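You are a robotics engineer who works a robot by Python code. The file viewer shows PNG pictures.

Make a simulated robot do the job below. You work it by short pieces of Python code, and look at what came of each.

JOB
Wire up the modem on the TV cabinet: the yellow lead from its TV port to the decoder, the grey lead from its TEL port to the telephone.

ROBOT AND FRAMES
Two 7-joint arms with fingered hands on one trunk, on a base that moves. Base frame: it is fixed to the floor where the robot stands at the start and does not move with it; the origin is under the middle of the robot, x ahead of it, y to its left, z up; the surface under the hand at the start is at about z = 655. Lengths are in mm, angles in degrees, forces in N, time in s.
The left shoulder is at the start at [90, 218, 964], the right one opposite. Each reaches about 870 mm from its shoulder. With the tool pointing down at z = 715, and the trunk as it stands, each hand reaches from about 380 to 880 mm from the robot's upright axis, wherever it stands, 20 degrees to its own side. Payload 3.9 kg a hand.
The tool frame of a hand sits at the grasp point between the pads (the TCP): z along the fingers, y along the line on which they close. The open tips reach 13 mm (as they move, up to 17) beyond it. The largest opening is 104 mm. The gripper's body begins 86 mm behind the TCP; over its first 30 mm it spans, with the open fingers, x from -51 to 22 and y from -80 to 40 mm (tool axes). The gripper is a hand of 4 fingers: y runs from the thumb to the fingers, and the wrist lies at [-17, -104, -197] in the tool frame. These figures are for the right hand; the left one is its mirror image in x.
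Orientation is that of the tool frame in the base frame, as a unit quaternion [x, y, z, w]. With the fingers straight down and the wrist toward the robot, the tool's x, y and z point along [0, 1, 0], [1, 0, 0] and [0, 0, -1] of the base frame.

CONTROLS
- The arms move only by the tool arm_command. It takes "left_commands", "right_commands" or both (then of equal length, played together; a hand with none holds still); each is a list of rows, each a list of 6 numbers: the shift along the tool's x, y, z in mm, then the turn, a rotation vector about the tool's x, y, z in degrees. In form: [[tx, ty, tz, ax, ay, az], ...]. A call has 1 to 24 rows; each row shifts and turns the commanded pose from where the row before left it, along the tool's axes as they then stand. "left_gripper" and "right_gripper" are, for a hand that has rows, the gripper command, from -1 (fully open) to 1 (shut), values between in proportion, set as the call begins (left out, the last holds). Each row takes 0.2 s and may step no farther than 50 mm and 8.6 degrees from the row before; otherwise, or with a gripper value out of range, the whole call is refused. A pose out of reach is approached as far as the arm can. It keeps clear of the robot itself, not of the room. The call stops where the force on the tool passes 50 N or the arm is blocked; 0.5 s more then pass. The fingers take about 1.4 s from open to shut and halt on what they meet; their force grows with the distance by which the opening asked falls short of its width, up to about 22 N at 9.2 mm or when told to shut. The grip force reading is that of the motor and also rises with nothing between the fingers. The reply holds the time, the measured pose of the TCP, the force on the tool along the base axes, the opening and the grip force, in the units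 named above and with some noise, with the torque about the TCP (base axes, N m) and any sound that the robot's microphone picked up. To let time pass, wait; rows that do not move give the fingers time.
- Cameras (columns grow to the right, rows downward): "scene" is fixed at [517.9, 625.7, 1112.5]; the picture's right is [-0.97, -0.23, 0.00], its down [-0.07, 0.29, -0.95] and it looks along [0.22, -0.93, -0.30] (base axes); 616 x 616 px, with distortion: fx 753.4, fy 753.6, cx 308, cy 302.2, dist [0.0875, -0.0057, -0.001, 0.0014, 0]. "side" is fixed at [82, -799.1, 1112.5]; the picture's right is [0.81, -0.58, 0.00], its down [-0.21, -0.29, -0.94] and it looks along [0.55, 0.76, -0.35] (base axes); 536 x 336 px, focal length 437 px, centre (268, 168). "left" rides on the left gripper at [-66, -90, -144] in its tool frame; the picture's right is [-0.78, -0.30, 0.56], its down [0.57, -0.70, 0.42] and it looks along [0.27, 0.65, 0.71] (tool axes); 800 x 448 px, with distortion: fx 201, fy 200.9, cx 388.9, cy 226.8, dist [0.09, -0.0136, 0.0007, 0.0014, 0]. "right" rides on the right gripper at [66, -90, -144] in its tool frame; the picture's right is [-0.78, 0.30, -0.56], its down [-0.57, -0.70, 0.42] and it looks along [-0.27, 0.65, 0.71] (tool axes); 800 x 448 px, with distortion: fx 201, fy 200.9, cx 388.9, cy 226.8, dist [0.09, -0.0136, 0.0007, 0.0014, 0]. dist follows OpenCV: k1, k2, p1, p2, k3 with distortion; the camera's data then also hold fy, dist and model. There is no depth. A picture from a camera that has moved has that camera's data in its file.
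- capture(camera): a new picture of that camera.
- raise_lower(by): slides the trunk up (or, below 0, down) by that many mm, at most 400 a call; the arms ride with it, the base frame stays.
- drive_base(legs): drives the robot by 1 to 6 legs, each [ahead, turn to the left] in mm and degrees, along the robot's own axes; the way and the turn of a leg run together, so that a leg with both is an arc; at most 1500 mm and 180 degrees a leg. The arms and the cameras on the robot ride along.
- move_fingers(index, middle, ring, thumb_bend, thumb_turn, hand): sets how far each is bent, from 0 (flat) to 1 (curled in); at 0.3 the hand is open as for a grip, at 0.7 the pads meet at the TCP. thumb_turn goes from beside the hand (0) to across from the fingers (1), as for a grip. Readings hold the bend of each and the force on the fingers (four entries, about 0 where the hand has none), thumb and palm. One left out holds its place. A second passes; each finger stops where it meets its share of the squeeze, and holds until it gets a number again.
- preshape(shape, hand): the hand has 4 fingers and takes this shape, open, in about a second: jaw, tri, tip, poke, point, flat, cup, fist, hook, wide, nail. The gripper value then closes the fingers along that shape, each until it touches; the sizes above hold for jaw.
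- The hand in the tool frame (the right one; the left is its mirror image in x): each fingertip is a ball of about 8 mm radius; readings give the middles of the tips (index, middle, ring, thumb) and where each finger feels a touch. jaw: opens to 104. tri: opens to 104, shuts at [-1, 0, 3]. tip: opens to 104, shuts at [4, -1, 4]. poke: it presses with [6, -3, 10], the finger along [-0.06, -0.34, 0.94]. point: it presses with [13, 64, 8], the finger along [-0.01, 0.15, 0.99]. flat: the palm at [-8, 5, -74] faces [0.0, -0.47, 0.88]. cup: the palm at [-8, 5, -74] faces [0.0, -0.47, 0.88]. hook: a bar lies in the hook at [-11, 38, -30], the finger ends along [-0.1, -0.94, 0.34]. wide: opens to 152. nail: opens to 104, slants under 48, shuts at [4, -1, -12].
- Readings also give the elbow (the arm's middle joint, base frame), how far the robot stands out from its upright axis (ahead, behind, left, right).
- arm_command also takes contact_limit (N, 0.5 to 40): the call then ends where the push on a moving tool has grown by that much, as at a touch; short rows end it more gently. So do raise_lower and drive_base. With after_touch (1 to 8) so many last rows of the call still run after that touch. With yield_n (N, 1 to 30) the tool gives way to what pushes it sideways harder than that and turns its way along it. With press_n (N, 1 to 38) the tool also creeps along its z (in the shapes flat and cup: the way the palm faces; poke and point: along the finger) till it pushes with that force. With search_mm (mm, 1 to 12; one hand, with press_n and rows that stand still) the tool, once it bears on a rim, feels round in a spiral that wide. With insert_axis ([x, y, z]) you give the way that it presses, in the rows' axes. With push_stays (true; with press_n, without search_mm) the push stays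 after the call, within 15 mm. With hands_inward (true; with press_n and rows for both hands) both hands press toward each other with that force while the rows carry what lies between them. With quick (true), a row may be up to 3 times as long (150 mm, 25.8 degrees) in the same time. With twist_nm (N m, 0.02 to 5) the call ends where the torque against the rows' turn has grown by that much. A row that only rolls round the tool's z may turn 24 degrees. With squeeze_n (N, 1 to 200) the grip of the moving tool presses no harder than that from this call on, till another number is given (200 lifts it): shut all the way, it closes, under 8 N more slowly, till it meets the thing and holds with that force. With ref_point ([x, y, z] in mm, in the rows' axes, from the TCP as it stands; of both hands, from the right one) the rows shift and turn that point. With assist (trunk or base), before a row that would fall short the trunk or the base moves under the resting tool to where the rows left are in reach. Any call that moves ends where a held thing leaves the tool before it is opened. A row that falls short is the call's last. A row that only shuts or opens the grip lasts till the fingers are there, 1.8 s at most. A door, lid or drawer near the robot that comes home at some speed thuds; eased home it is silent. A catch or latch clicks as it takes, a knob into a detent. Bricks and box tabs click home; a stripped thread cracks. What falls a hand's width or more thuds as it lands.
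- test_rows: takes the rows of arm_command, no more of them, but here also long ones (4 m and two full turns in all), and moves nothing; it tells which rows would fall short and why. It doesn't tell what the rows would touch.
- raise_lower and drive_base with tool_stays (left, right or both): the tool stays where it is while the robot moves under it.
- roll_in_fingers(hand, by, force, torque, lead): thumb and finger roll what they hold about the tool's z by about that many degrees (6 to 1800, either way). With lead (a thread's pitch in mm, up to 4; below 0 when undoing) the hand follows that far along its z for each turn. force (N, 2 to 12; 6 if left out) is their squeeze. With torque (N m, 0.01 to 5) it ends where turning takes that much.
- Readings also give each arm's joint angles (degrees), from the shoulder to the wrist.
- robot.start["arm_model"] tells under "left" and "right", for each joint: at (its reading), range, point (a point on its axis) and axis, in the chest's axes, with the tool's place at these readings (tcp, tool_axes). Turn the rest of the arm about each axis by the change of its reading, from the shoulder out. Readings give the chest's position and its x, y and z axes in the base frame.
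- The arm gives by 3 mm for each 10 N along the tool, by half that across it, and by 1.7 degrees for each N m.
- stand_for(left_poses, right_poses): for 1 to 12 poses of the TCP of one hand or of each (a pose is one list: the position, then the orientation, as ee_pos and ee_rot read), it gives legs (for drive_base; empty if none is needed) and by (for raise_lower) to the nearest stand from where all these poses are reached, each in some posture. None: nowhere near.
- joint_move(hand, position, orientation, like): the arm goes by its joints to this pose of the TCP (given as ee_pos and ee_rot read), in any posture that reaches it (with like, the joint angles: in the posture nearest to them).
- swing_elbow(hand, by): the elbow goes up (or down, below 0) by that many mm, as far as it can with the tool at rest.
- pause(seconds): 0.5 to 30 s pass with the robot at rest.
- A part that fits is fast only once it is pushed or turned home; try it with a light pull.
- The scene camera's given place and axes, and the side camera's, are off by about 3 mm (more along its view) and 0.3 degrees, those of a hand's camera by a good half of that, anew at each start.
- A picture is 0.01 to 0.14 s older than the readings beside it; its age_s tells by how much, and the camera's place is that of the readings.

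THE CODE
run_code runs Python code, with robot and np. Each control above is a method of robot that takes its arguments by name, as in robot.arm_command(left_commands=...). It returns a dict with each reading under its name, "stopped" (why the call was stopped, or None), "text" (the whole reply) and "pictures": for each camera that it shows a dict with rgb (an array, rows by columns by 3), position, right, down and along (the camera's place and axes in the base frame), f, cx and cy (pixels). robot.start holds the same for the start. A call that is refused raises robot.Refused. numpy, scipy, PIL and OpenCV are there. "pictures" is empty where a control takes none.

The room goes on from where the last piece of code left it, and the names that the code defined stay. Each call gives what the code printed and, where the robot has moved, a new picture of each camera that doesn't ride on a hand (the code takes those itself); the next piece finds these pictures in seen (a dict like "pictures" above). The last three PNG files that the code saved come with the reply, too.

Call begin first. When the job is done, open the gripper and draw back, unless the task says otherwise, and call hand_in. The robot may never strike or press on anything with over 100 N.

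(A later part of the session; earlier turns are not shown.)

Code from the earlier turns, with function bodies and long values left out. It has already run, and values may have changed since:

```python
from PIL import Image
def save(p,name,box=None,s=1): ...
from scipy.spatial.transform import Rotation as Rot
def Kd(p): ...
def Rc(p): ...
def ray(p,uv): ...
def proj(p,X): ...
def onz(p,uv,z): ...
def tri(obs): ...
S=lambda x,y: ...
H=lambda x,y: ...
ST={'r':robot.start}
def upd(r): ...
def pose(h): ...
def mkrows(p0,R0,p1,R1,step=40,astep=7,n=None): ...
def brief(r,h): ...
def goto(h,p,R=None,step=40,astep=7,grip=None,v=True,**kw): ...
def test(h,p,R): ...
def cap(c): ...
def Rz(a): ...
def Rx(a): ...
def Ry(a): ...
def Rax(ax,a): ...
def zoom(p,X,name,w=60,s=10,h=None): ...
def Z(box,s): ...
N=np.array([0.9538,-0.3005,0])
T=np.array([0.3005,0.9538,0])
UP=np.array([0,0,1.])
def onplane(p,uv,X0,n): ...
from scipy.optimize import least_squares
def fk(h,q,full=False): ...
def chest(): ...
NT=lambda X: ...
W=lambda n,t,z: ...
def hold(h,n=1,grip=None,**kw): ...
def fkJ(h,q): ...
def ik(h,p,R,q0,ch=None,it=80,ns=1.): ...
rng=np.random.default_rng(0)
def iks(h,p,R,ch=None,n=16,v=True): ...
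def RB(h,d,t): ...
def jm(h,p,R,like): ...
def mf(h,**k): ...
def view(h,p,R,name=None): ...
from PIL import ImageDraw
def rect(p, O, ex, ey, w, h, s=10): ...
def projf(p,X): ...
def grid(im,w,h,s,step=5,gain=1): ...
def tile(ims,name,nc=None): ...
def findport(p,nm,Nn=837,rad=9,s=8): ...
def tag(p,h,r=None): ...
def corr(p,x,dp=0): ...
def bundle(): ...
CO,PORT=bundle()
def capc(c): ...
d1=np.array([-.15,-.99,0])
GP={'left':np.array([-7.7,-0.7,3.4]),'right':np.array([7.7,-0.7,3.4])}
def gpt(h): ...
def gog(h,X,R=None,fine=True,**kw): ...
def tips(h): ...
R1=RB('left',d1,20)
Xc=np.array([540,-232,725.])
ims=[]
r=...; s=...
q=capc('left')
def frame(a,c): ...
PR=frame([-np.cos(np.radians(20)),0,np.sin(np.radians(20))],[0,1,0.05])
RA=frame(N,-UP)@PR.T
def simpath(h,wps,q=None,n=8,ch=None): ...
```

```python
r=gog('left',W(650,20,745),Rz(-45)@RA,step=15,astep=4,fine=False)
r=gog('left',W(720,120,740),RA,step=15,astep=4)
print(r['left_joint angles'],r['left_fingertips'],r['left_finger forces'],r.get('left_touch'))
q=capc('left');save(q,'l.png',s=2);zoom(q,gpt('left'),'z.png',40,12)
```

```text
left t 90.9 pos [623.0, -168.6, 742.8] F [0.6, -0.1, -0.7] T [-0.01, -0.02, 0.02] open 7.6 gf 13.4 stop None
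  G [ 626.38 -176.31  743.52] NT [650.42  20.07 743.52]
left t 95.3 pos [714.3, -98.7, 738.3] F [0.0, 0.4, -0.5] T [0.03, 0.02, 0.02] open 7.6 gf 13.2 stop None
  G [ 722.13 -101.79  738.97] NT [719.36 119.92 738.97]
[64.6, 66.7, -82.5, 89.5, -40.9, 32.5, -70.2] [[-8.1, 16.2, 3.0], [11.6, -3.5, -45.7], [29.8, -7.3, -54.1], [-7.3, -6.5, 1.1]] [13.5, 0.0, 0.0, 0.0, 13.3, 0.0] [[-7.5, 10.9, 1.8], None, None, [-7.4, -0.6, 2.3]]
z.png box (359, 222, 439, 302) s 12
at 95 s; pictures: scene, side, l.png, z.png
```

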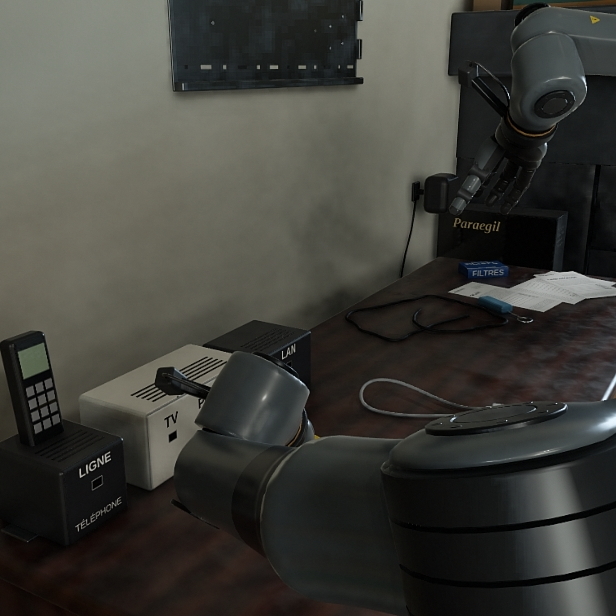

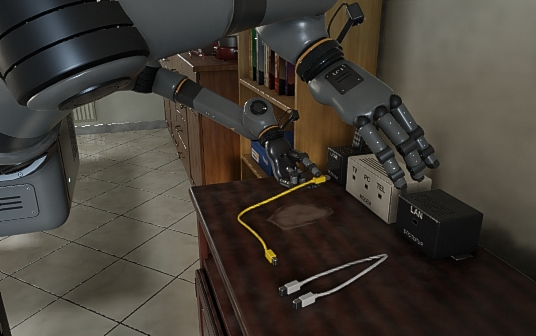

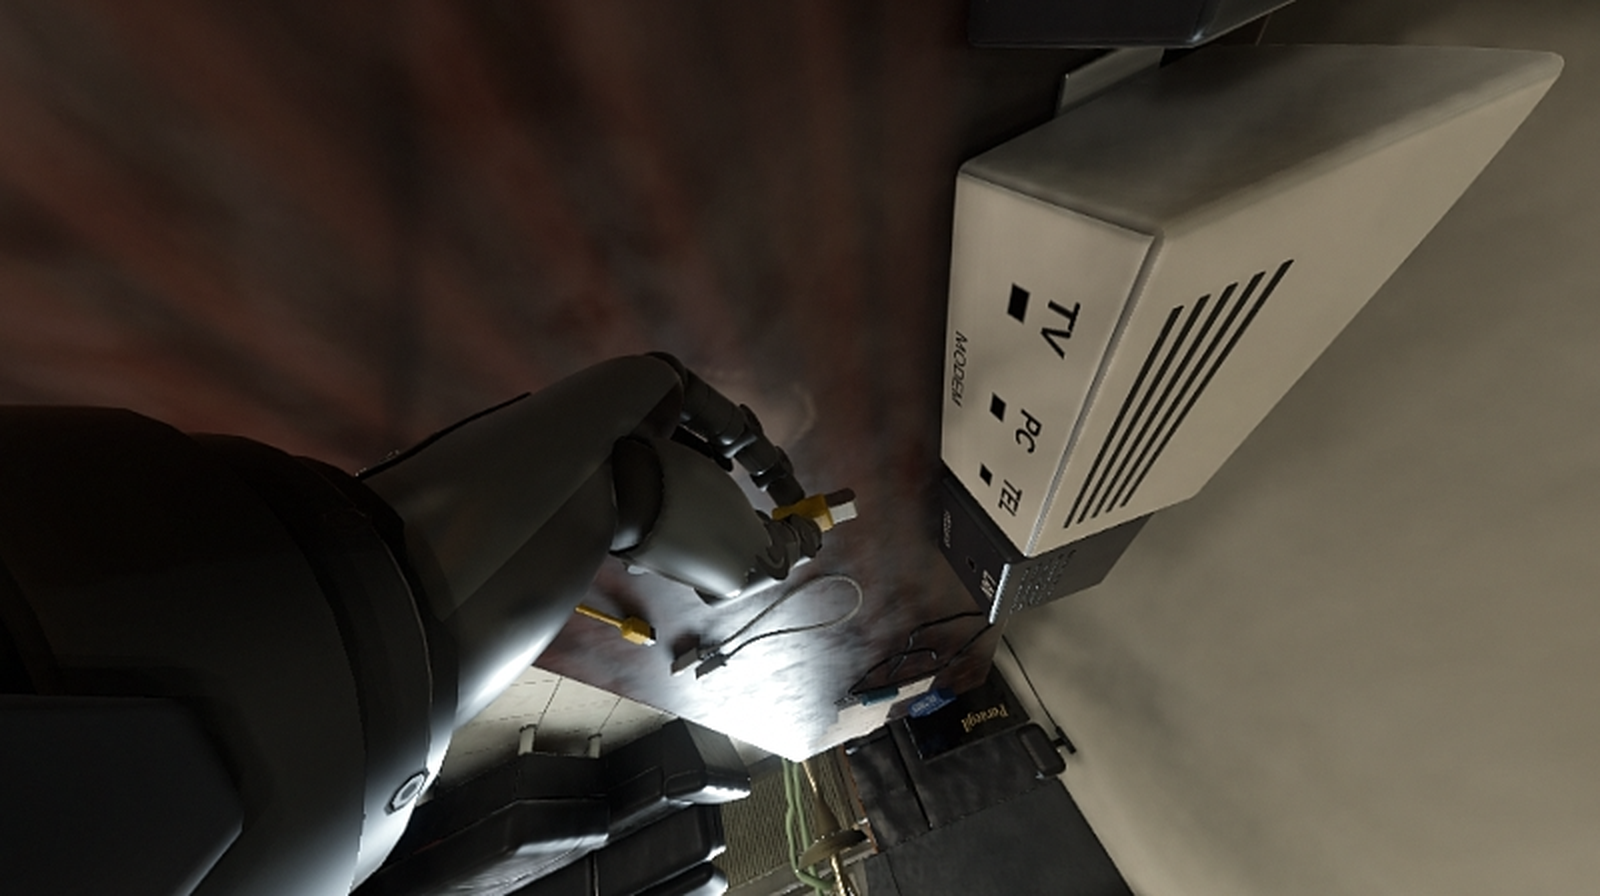

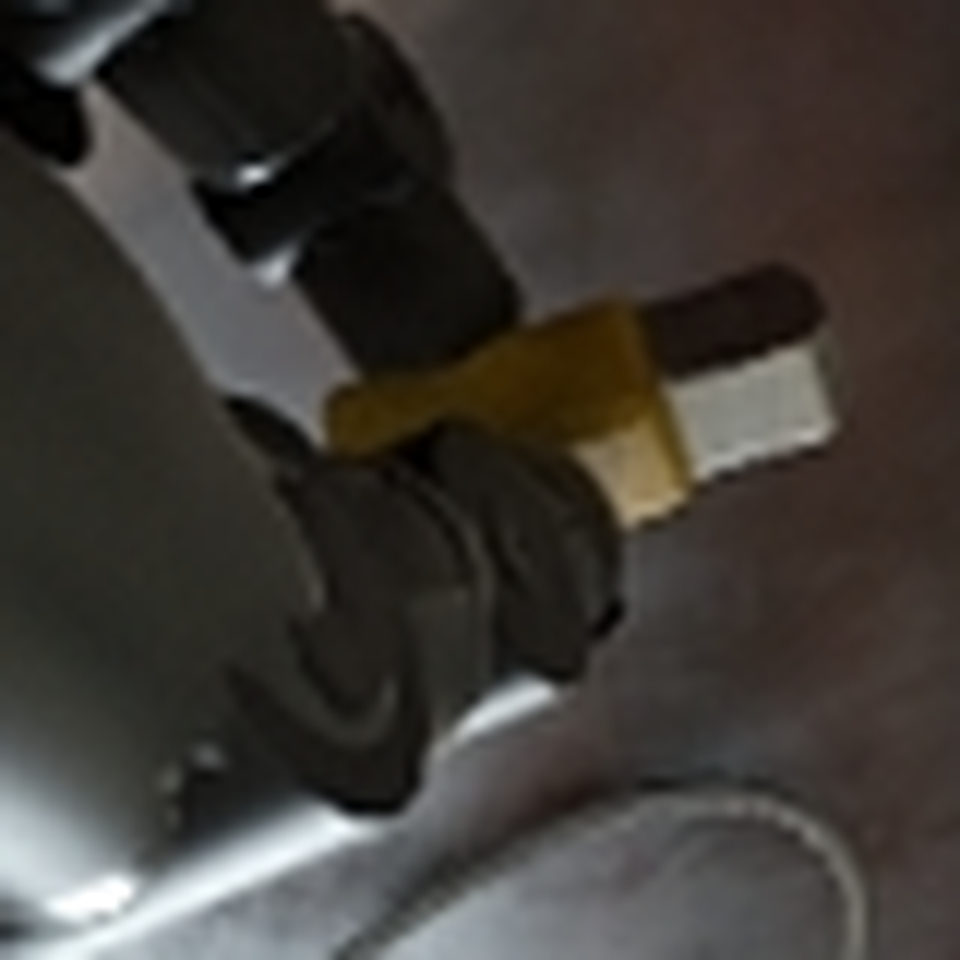

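```python
r=upd(robot.preshape(shape='tip',hand='right'))
r=mf('right',index=0.62,thumb_bend=0.62,thumb_turn=0.94)
print('left',r['left_finger forces'])
RV=Rax(T,-15)@np.c_[T,N,-UP]
print(RV.T@N)
simpath('right',[(W(700,-120,880),Rz(-45)@RV),(W(760,-20,780),RV)])
test('right',W(760,-20,780),RV)
```

```text
{'index': 0.62, 'thumb_bend': 0.62, 'thumb_turn': 0.94} -> [0.61, 0.93, 0.95, 0.62, 0.96] idx [7.5, 18.9, 4.2] th [6.7, -27.3, 5.6] [0.0, 0.0, 0.0, 0.0, 0.0, 0.0] 31.7
left [13.5, 0.0, 0.0, 0.1, 13.3, 0.1]
[0.   0.97 0.26]
[ 117.   62. -101.   98. -111.   90.  -79.] minmargin 17 err 0.0 elbow [ 379. -299. 1127.] wrist [ 575.  -30. 1046.]
[ 101.   58.  -98.   93. -123.   51. -104.] minmargin 29 err 0.0 elbow [ 412. -299. 1066.] wrist [608. -45. 946.]
every row is in reach
right fingertips at the last pose, as now bent (base frame): [[740.0, -246.0, 782.0], [702.0, -254.0, 824.0], [690.0, -270.0, 832.0], [697.0, -233.0, 769.0]]
at 98 s; pictures: scene, side
```

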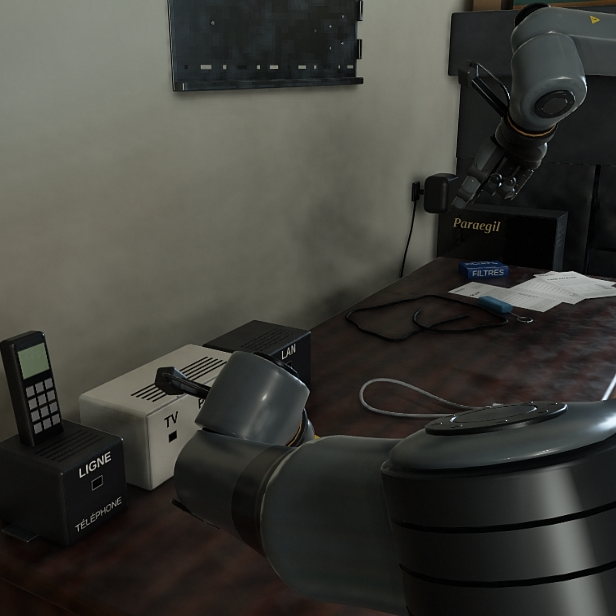

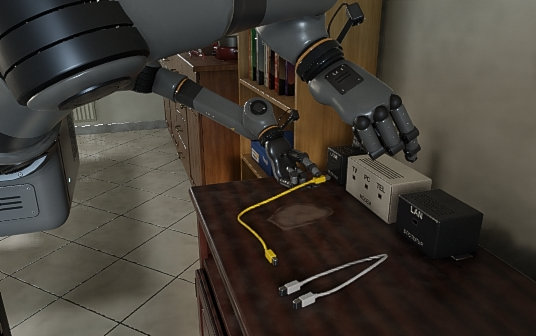

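```python
HS=np.array([[8,0,3,14],[10,35,-15,14],[12,46,-38,14],[12,35,-78,16],[-11,30,-33,14],[-35,30,-36,14],[-35,30,-75,16],[8,-25,-20,14],[5,-38,-45,17],[0,-35,-80,22],[-14,0,-100,38],[-14,-35,-120,38],[-17,-70,-155,42],[-17,-104,-197,58],[66,-90,-144,26],[35,-90,-160,25]],float)
def spheres(h,p,R):
    s=HS.copy()
    if h=='left':s[:,0]*=-1
    return p+s[:,:3]@R.T,s[:,3]
BOX=[((838,0,600),(935,200,749)),((838,-145,600),(935,-28,738)),((838,230,600),(950,325,738)),((875,245,600),(950,305,855)),((800,485,0),(1200,1200,2000)),((1070,-2000,0),(1200,2000,2000))]
def clear(h,p,R,other=None):
    X,rad=spheres(h,p,R);Y=np.c_[X@N,X@T,X[:,2]];out={'table':(Y[:,2]-655-rad).min()}
    out['dev']=min((np.linalg.norm(np.maximum(np.maximum(np.array(a)-Y,Y-np.array(b)),0),axis=1)-rad).min() for a,b in BOX)
    if other is not None:
        X2,r2=other;out['hand']=(np.linalg.norm(X[:,None]-X2[None],axis=2)-rad[:,None]-r2[None]).min()
    return out
CAMP={'right':np.array([66,-90,-144.]),'left':np.array([-66,-90,-144.])}
CAMR={'right':np.array([[-0.78,0.30,-0.56],[-0.57,-0.70,0.42],[-0.27,0.65,0.71]]).T,'left':np.array([[-0.78,-0.30,0.56],[0.57,-0.70,0.42],[0.27,0.65,0.71]]).T}
def findview(h,X,dirwant,others,n=40000,tolang=30,mc=30):
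    res=[];q0=np.array(ST['r'][h+'_joint angles']);Rcur=pose(h)[1];dirwant=np.array(dirwant)/np.linalg.norm(dirwant)
    for i in range(n):
        R=Rot.from_rotvec(rng.normal(0,0.8,3)).as_matrix()@Rcur
        u=rng.uniform(-1.3,-0.2)*(1 if h=='right' else -1);v=rng.uniform(-0.8,0.7)
        dv=R@CAMR[h]@np.array([u,v,1]);dv/=np.linalg.norm(dv)
        if dv@dirwant<np.cos(np.radians(tolang)):continue
        for dist in (110,130,150,175,200):
            p=X-dv*dist-R@CAMP[h];c=clear(h,p,R,others)
            if min(c.values())>mc:
                res.append((dist/np.sqrt(1+u*u+v*v)**.5,dist,u,v,p,R,c,dv));break
    res.sort(key=lambda t:t[0]);out=[]
    for t in res[:150]:
        q,e,m,el=ik(h,t[4],t[5],q0,it=40)
        if e<1 and m>18 and el[2]>820:
            out.append(t);print(len(out)-1,t[1],round(t[2],2),round(t[3],2),'tcp',NT(t[4]).round(),'dir',NT(t[7]),'z',NT(t[5][:,2]),'y',NT(t[5][:,1]),{k:round(v) for k,v in t[6].items()},q.round(),NT(el).round())
        if len(out)>5:break
    return out
lo=spheres('left',W(780,161,706)-RA@GP['left'],RA)
print(clear('left',W(824,161,706)-RA@GP['left'],RA))
o=findview('right',W(805,161,706),T*0.8-UP*0.6+N*0.3,lo,tolang=20)
```

```text
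{'table': np.float64(-7.753673455351759), 'dev': np.float64(-0.17368680563834005)}
0 130 -1.3 -0.77 tcp [651. 179. 767.] dir [ 0.08  0.69 -0.72] z [-0.29  0.96  0.03] y [-0.55 -0.14 -0.82] {'table': 53, 'dev': 41, 'hand': 54} [ 76.  23. -84.  39. -27.  90. -69.] [ 459. -174.  904.]
1 130 -0.94 -0.75 tcp [656. 182. 749.] dir [ 0.08  0.63 -0.77] z [-0.32  0.95 -0.03] y [-0.39 -0.16 -0.91] {'table': 35, 'dev': 46, 'hand': 44} [ 76.  23. -83.  41. -34.  85. -75.] [ 459. -176.  903.]
2 130 -0.89 -0.8 tcp [794. 222. 850.] dir [ 0.2   0.81 -0.55] z [0.67 0.69 0.25] y [-0.64  0.72 -0.27] {'table': 96, 'dev': 40, 'hand': 32} [ 61.  20. -57.  54. -18.  42. -34.] [ 436. -184.  838.]
3 150 -1.15 -0.68 tcp [674. 199. 800.] dir [ 0.19  0.75 -0.64] z [0.04 0.99 0.17] y [-0.65  0.15 -0.75] {'table': 83, 'dev': 54, 'hand': 38} [ 68.  30. -73.  56. -26.  70. -55.] [ 447. -220.  882.]
4 150 -1.21 0.46 tcp [670. 180. 734.] dir [ 0.17  0.69 -0.71] z [ 0.01  0.83 -0.56] y [-0.83 -0.31 -0.47] {'table': 50, 'dev': 60, 'hand': 37} [ 84.  18. -86.  35. -40.  90. -21.] [ 465. -140.  935.]
5 150 -1.06 -0.72 tcp [663. 202. 777.] dir [ 0.16  0.59 -0.79] z [-0.1   0.99 -0.05] y [-0.54 -0.1  -0.84] {'table': 65, 'dev': 68, 'hand': 31} [ 75.  28. -77.  52. -35.  75. -55.] [ 458. -200.  909.]
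at 98 s; pictures: none, as the robot has not moved
```

```python
RV=Rax(T,-25)@np.c_[T,N,-UP]
lo=spheres('left',*pose('left'))
for X in [W(700,-120,880),W(760,20,765)]:print(clear('right',X-RV@GP['right'],RV,lo))
r=gog('right',W(700,-120,880),Rz(-45)@RV,fine=False)
r=gog('right',W(760,20,765),RV,step=25)
print(r['right_joint angles'],r['left_finger forces'])
qr=capc('right');ql=capc('left');save(qr,'r.png',s=2);zoom(qr,gpt('left')+N*5,'z.png',40,12)
```

```text
{'table': np.float64(211.6583610292082), 'dev': np.float64(184.1426222880728), 'hand': np.float64(251.75620279228775)}
{'table': np.float64(96.65836102920821), 'dev': np.float64(57.63979809521494), 'hand': np.float64(79.2796598402599)}
right t 99.6 pos [625.6, -326.7, 884.6] F [-0.1, -0.4, -0.4] T [0.01, -0.01, -0.02] open 22.7 gf 0.1 stop None
  G [ 632.8  -323.86  881.21] NT [ 700.89 -118.75  881.21]
right t 103.3 pos [728.3, -216.9, 767.8] F [0.4, 1.1, -0.2] T [0.01, -0.01, 0.02] open 22.7 gf 0.0 stop None
  G [ 731.38 -209.8   764.42] NT [760.64  19.67 764.42]
[100.6, 51.1, -98.2, 97.9, -141.6, 56.8, -85.2] [13.4, 0.1, 0.0, 0.0, 13.3, 0.1]
z.png box (179, 200, 259, 280) s 12
at 103 s; pictures: scene, side, r.png, z.png
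```

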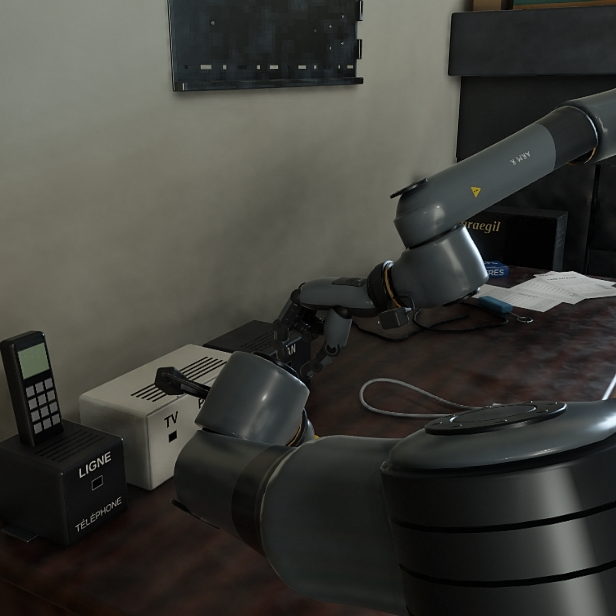

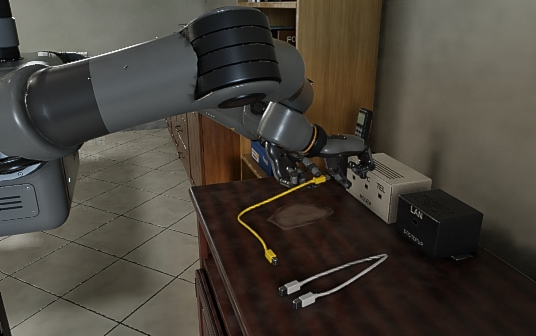

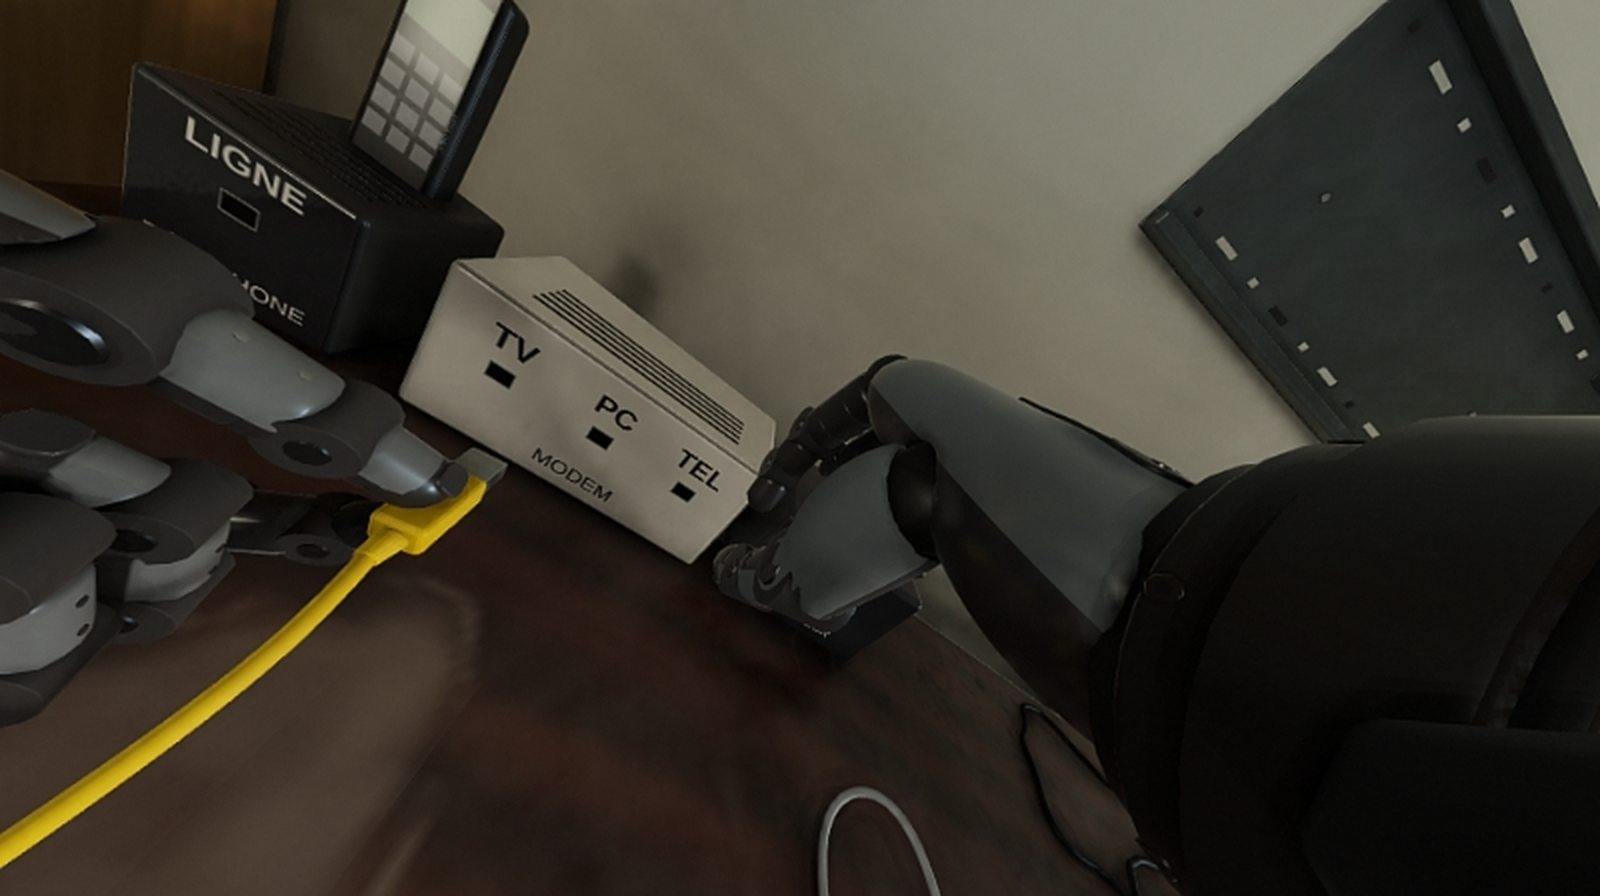

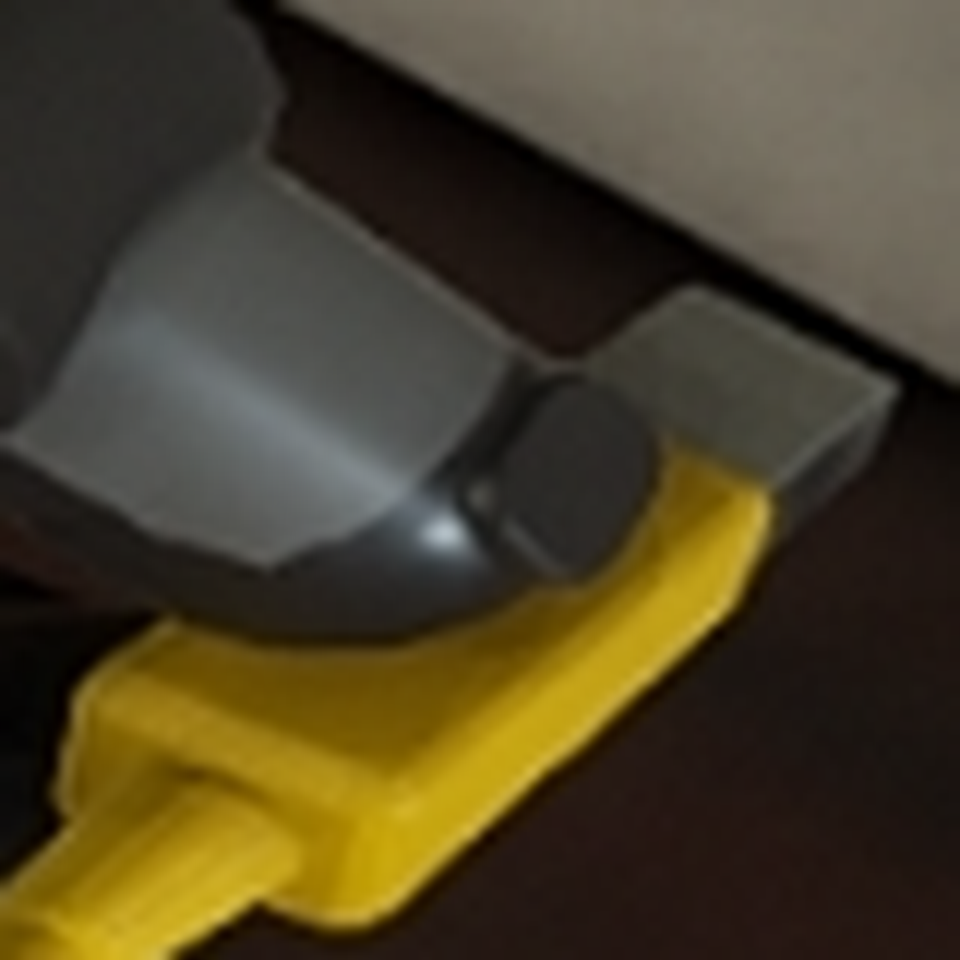

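```python
DIM=dict(L=25.0,w=7.3,t=5.5,Ln=10.5,nw=5.85,nt=4.0,tip=12.5)
def mp(code,D=None):
    D=D or DIM;k,sb,sc=code;sb={'+':1,'-':-1,'0':0}[sb];sc={'+':1,'-':-1,'0':0}[sc]
    return np.array({'B':[-D['L'],sb*D['w'],sc*D['t']],'F':[0,sb*D['w'],sc*D['t']],'R':[0,sb*D['nw'],sc*D['nt']],'N':[D['Ln'],sb*D['nw'],sc*D['nt']],'T':[D['tip'],sb*D['nw'],sc*(D['nt']-2)],'C':[-D['L']-7,0,0]}[k],float)
def fitplug(obs,X0,R0,free=False,prior=(20,25),extra=None):
    keys=['L','w','t','Ln','nw','nt']
    def un(x):
        D=dict(DIM)
        if free:
            for k,v in zip(keys,x[6:]):D[k]+=v
        return X0+x[:3],R0@Rot.from_rotvec(np.radians(x[3:6])).as_matrix(),D
    def f(x):
        X,R,D=un(x);res=[]
        for p,code,uv in obs:res+=list((projf(p,X+R@mp(code,D))[0]-uv)/0.5)
        return np.r_[res,x[:3]/prior[0],x[3:6]/prior[1],x[6:]/0.5,extra(X,R) if extra else []]
    s=least_squares(f,np.zeros(12 if free else 6),loss='soft_l1');X,R,D=un(s.x)
    sd=np.sqrt(np.diag(np.linalg.inv(s.jac.T@s.jac)))
    print('rms px',round(np.sqrt(np.mean(s.fun[:2*len(obs)]**2))*.5,2),'sd',sd[:6],D if free else '');return X,R
def wire(p,X,R,box,s,gain=1.5):
    im=Image.fromarray(np.clip(p['rgb']*float(gain),0,255).astype(np.uint8)).crop(box);im=im.resize((im.width*s,im.height*s),Image.LANCZOS);d=ImageDraw.Draw(im)
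    def px(c):u=projf(p,X+R@mp(c))[0];return ((u[0]-box[0]+.5)*s-.5,(u[1]-box[1]+.5)*s-.5)
    cs=['++','+-','--','-+']
    for k in 'BFRN':
        for i in range(4):d.line([px(k+cs[i]),px(k+cs[(i+1)%4])],fill=(255,0,0) if k in'BF' else (0,255,255))
    for a,b in('BF','RN','NT'):
        for c in cs:d.line([px(a+c),px(b+c)],fill=(255,0,0) if a=='B' else (0,255,255))
    return im
def bx(p,X,w):
    u,v=projf(p,X)[0];return (int(u-w),int(v-w),int(u-w)+2*w,int(v-w)+2*w)
def desc(X,R):
    a,b,c=[NT(v) for v in R.T];print('front',NT(X),'a',a,'b',b,'c',c,'yaw',round(np.degrees(np.arctan2(a[1],a[0])),1),'pitch',round(np.degrees(np.arcsin(a[2])),1),'roll(b up)',round(np.degrees(np.arcsin(b[2])),1))
zr=Z((179,200),12);zl=Z((359,222),12)
obs=[(qr,c,zr(*u)) for c,u in {'B+-':(385,815),'B--':(100,685),'B++':(350,925),'B-+':(55,805),'F+-':(765,500),'F++':(735,605),'N--':(692,287),'N+-':(897,385)}.items()]
obs+=[(q,c,zl(*u)) for c,u in {'N--':(815,345),'N+-':(835,435),'F--':(648,410),'F+-':(688,498),'F-+':(625,295),'B-+':(328,395),'N-+':(780,262)}.items()]
X,R=fitplug(obs,gpt('left')+N*14,frame(N,-UP),free=True);desc(X,R)
X,R=fitplug(obs,gpt('left')+N*14,frame(N,-UP));desc(X,R)
tile([wire(qr,X,R,(179,200,259,280),10),wire(ql,X,R,(359,222,439,302),10,2.5)],'z.png')
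p,Rt=pose('left');print('in tool',Rt.T@(X-p),'\n',Rt.T@R)
for nm in ['TV','PC','LIGNE']:print(nm,findport(qr,nm,837.8)[1:],findport(ql,nm,837.8)[1:] if nm!='LIGNE' else '')
```

```text
rms px 0.69 sd [0.28 0.23 0.26 1.29 0.9  0.64] {'L': np.float64(24.86694062450071), 'w': np.float64(6.170277772250809), 't': np.float64(5.109665984498997), 'Ln': np.float64(11.430487899903342), 'nw': np.float64(5.81928576564328), 'nt': np.float64(3.840218461046549), 'tip': 12.5}
front [733.27 117.22 734.94] a [0.99 0.01 0.13] b [ 0.   -1.    0.03] c [ 0.13 -0.03 -0.99] yaw 0.5 pitch 7.7 roll(b up) 1.9
rms px 1.4 sd [0.28 0.26 0.3  2.42 1.52 1.35] 
front [733.73 117.47 734.93] a [0.99 0.02 0.14] b [ 0.02 -1.    0.01] c [ 0.14 -0.   -0.99] yaw 0.9 pitch 8.3 roll(b up) 0.4
in tool [-20.29   3.34  10.8 ] 
 [[-0.94  0.33 -0.12]
 [-0.14 -0.05  0.99]
 [ 0.32  0.94  0.09]]
TV (0.9946302771568298, array([837.83, 161.88, 705.75])) (0.9962373375892639, array([837.83, 159.76, 706.38]))
PC (0.9951164126396179, array([837.83, 101.63, 705.38])) (0.9944837093353271, array([837.83,  99.38, 706.12]))
LIGNE (0.9327639937400818, array([837.83, 277.13, 706.5 ]))
at 103 s; pictures: z.png
```

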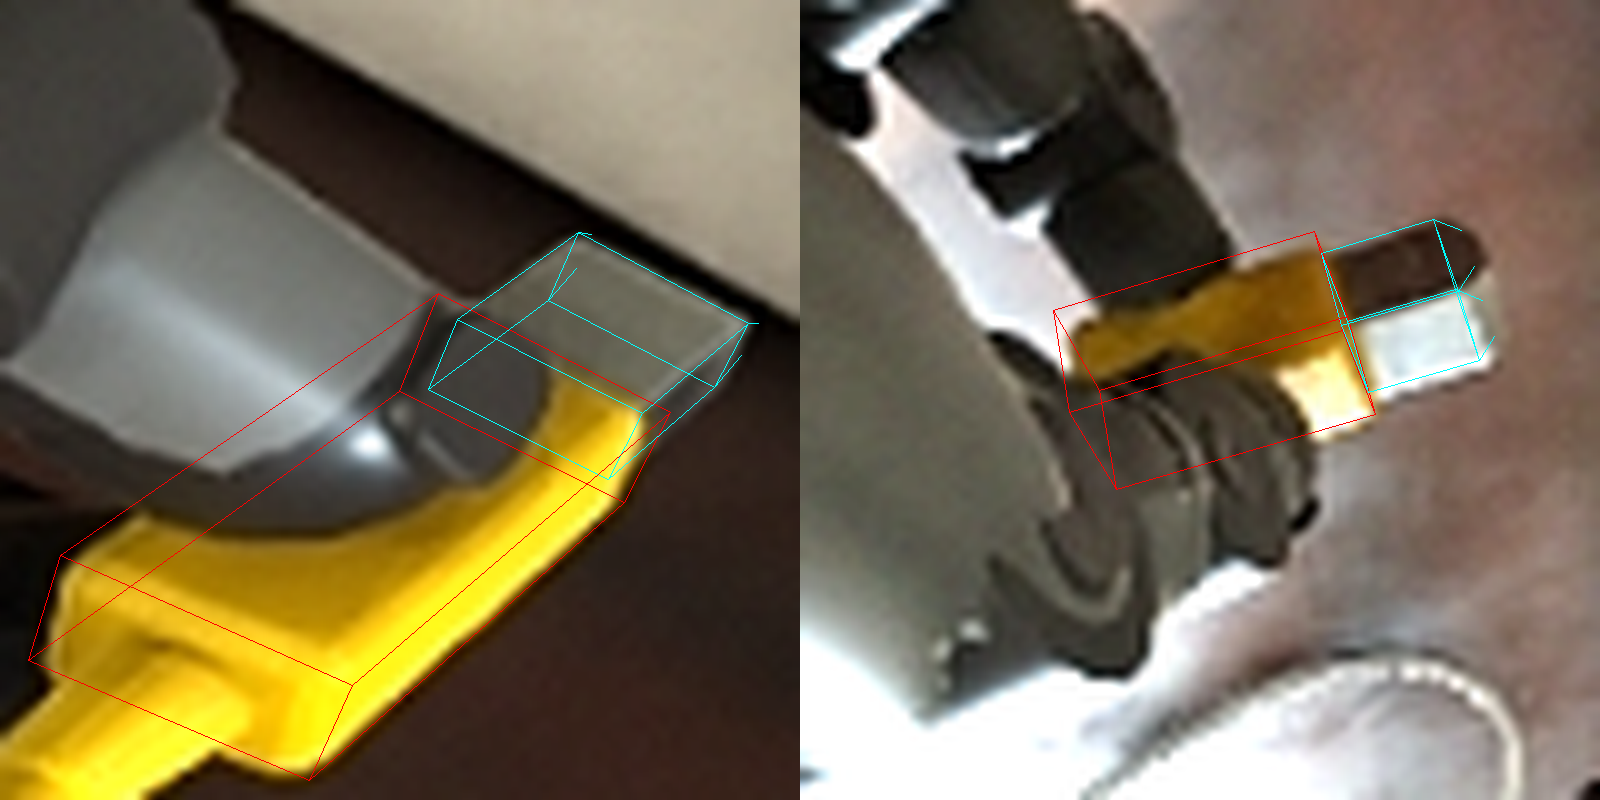

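```python
DIM.update(L=24.8,w=6.25,t=5.1,Ln=11.4,nw=5.8,nt=3.85,tip=13.2)
X,R=fitplug(obs,gpt('left')+N*14,frame(N,-UP));desc(X,R)
INH={}
def setin(h,X,R):
    p,Rt=pose(h);INH[h]=(Rt.T@(X-p),Rt.T@R);print('in tool',INH[h][0],INH[h][1][:,0],INH[h][1][:,2])
def plug(h):
    p,Rt=pose(h);return p+Rt@INH[h][0],Rt@INH[h][1]
def toolfor(h,X,R):
    Rt=R@INH[h][1].T;return np.array(X)-Rt@INH[h][0],Rt
def goplug(h,X,R,**kw):
    p,Rt=toolfor(h,X,R);r=gog(h,p+Rt@GP[h],Rt,**kw);desc(*plug(h));print('  fingers',r[h+'_finger forces'],r.get(h+'_touch'));return r
setin('left',X,R)
FA=frame(N,-UP)
tv=PORT['TV']
print(clear('left',*toolfor('left',tv,FA)))
p,Rt=toolfor('left',tv,FA);print('cam',NT(p+Rt@CAMP['left']))
r=goplug('left',tv-N*38+UP*18,FA,step=10,astep=3)
r=goplug('left',tv-N*35,FA,step=2,contact_limit=2.5)
qr=capc('right');ql=capc('left')
X,R=plug('left');br=bx(qr,X,40);bl=bx(ql,X,40);print(br,bl)
tile([wire(qr,X,R,br,10),wire(ql,X,R,bl,10,2)],'z.png');save(qr,'r.png',s=2)
```

```text
rms px 0.7 sd [0.21 0.19 0.21 1.27 0.74 0.59] 
front [733.23 117.24 734.92] a [0.99 0.01 0.14] b [ 0.   -1.    0.03] c [ 0.14 -0.03 -0.99] yaw 0.5 pitch 7.8 roll(b up) 1.9
in tool [-19.74   3.34  10.86] [-0.94 -0.13  0.33] [-0.1   0.99  0.12]
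{'table': np.float64(0.972372566924264), 'dev': np.float64(-0.9393587598023032)}
cam [843.35 315.43 811.23]
left t 107.0 pos [793.3, -78.7, 729.6] F [-0.7, 0.0, -0.3] T [-0.02, 0.0, 0.02] open 7.6 gf 13.0 stop None
  G [801.13 -81.84 729.1 ] NT [788.71 162.68 729.1 ]
front [801.85 160.1  722.98] a [ 1. -0. -0.] b [-0.   -1.   -0.01] c [-0.    0.01 -1.  ] yaw -0.0 pitch -0.1 roll(b up) -0.4
  fingers [13.5, 0.0, 0.0, 0.0, 13.4, 0.1] [[-7.8, 11.9, 2.0], None, None, [-6.9, 0.2, 1.8]]
left t 111.0 pos [793.8, -76.6, 713.0] F [0.0, 0.6, 0.0] T [0.0, 0.01, -0.03] open 7.6 gf 13.3 stop None
  G [801.61 -79.78 712.5 ] NT [788.55 164.79 712.5 ]
front [801.68 162.05 706.41] a [ 1.   -0.01 -0.  ] b [-0.01 -1.    0.01] c [-0.   -0.01 -1.  ] yaw -0.3 pitch -0.1 roll(b up) 0.5
  fingers [13.5, 0.0, 0.0, 0.0, 13.3, 0.1] [[-8.4, 12.4, 2.0], None, None, [-6.7, 0.2, 1.7]]
(184, 156, 264, 236) (371, 215, 451, 295)
at 111 s; pictures: scene, side, z.png, r.png
```

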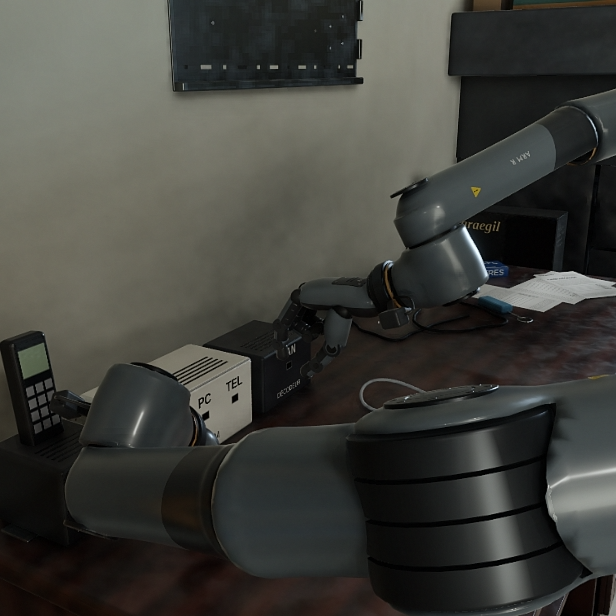

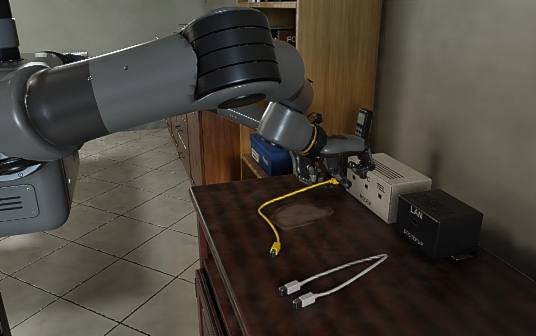

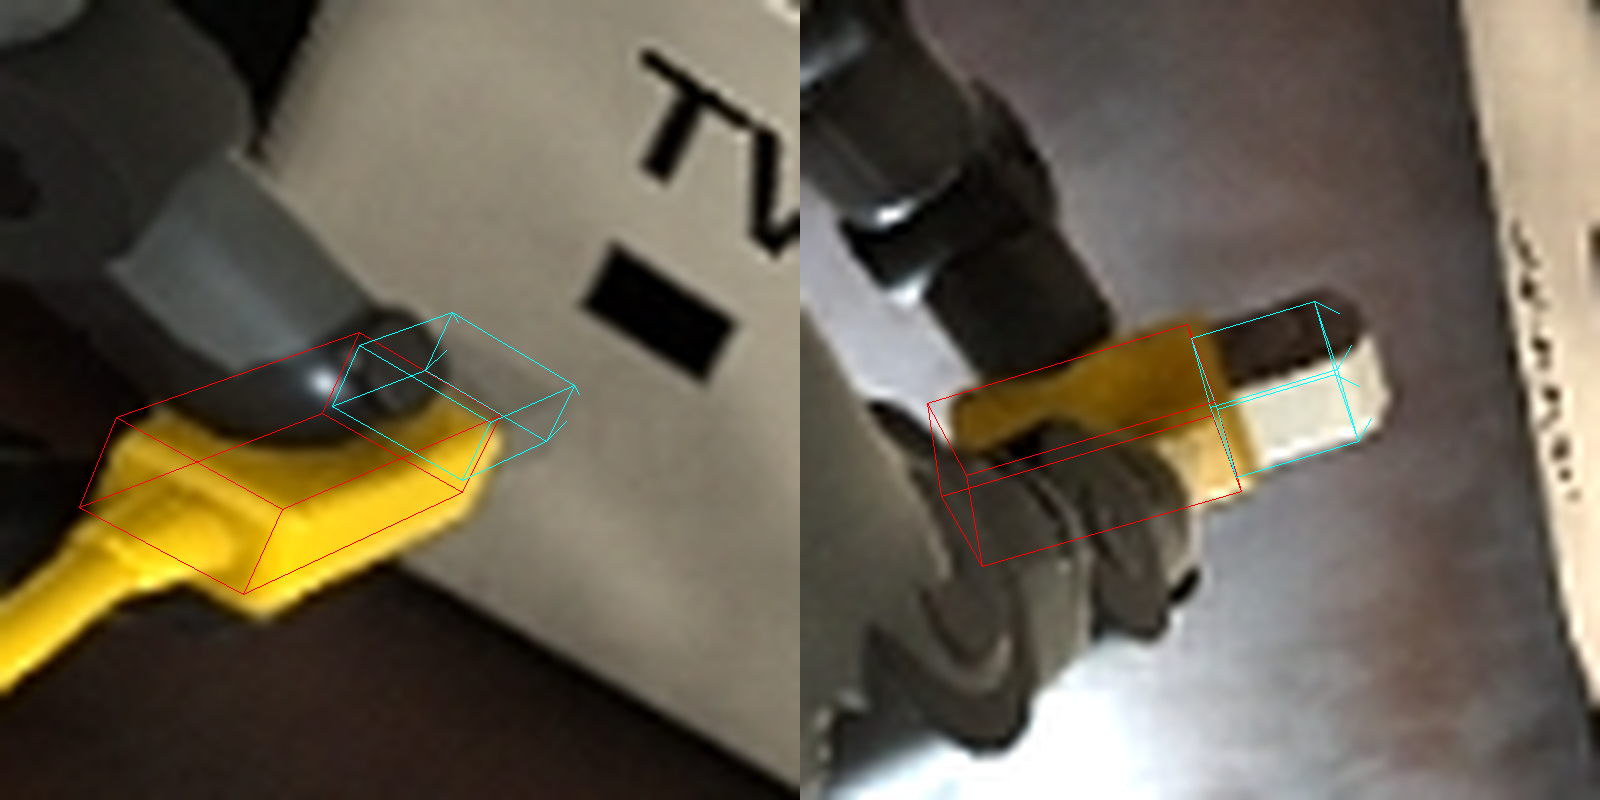

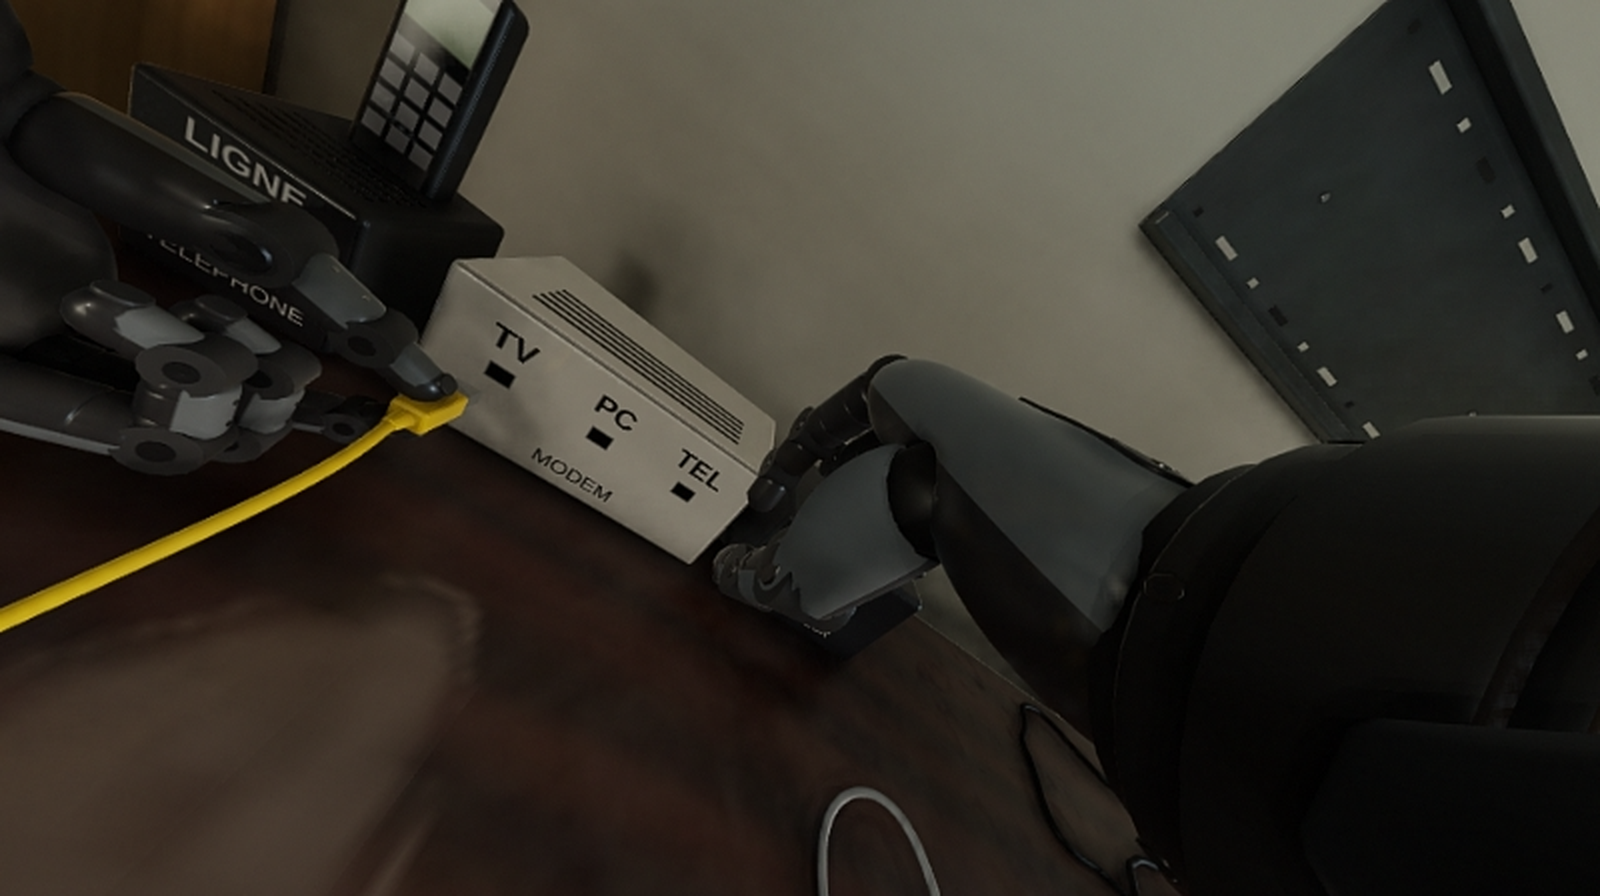

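```python
def anchor(p,nms,v=True):
    ob=[]
    for nm in nms:
        f=findport(p,nm,837.8,rad=7)
        if v:print(p['hand'],nm,f and (round(f[1],2),f[2]))
        if f and f[1]>0.8:ob.append((nm,f[0]))
    def g(x):
        q=dict(p);q['position']=p['position']+x
        return np.r_[np.ravel([(projf(q,PORT[nm])[0]-uv)/0.2 for nm,uv in ob]),x/1.0]
    x=least_squares(g,np.zeros(3)).x;q=dict(p);q['position']=p['position']+x;print(' shift',NT(x));return q
def two(ps,X,w=40,s=10,gains=(1.5,2),name='z.png'):
    ims=[];fs=[]
    for k,(p,g) in enumerate(zip(ps,gains)):
        b=bx(p,X,w);im=Image.fromarray(np.clip(p['rgb']*float(g),0,255).astype(np.uint8)).crop(b);ims.append(im.resize((im.width*s,im.height*s),Image.LANCZOS))
        fs.append((lambda b,k:(lambda x,y:Z(b,s)(x-k*2*w*s,y)))(b,k))
    tile(ims,name);return fs
qr2=anchor(qr,['TV','PC','TEL']);ql2=anchor(ql,['TV','PC'])
zr,zl=two([qr,ql],X);save(ql,'l.png',s=2)
```

```text
right TV (0.99, array([837.83, 162.13, 705.5 ]))
right PC (1.0, array([837.83, 101.75, 705.25]))
right TEL (1.0, array([837.83,  41.25, 704.88]))
 shift [ 1.36  0.05 -0.52]
left TV (0.92, array([837.83, 161.63, 707.25]))
left PC (0.86, array([837.83, 101.13, 706.38]))
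 shift [-0.01  1.14 -0.67]
at 111 s; pictures: z.png, l.png
```

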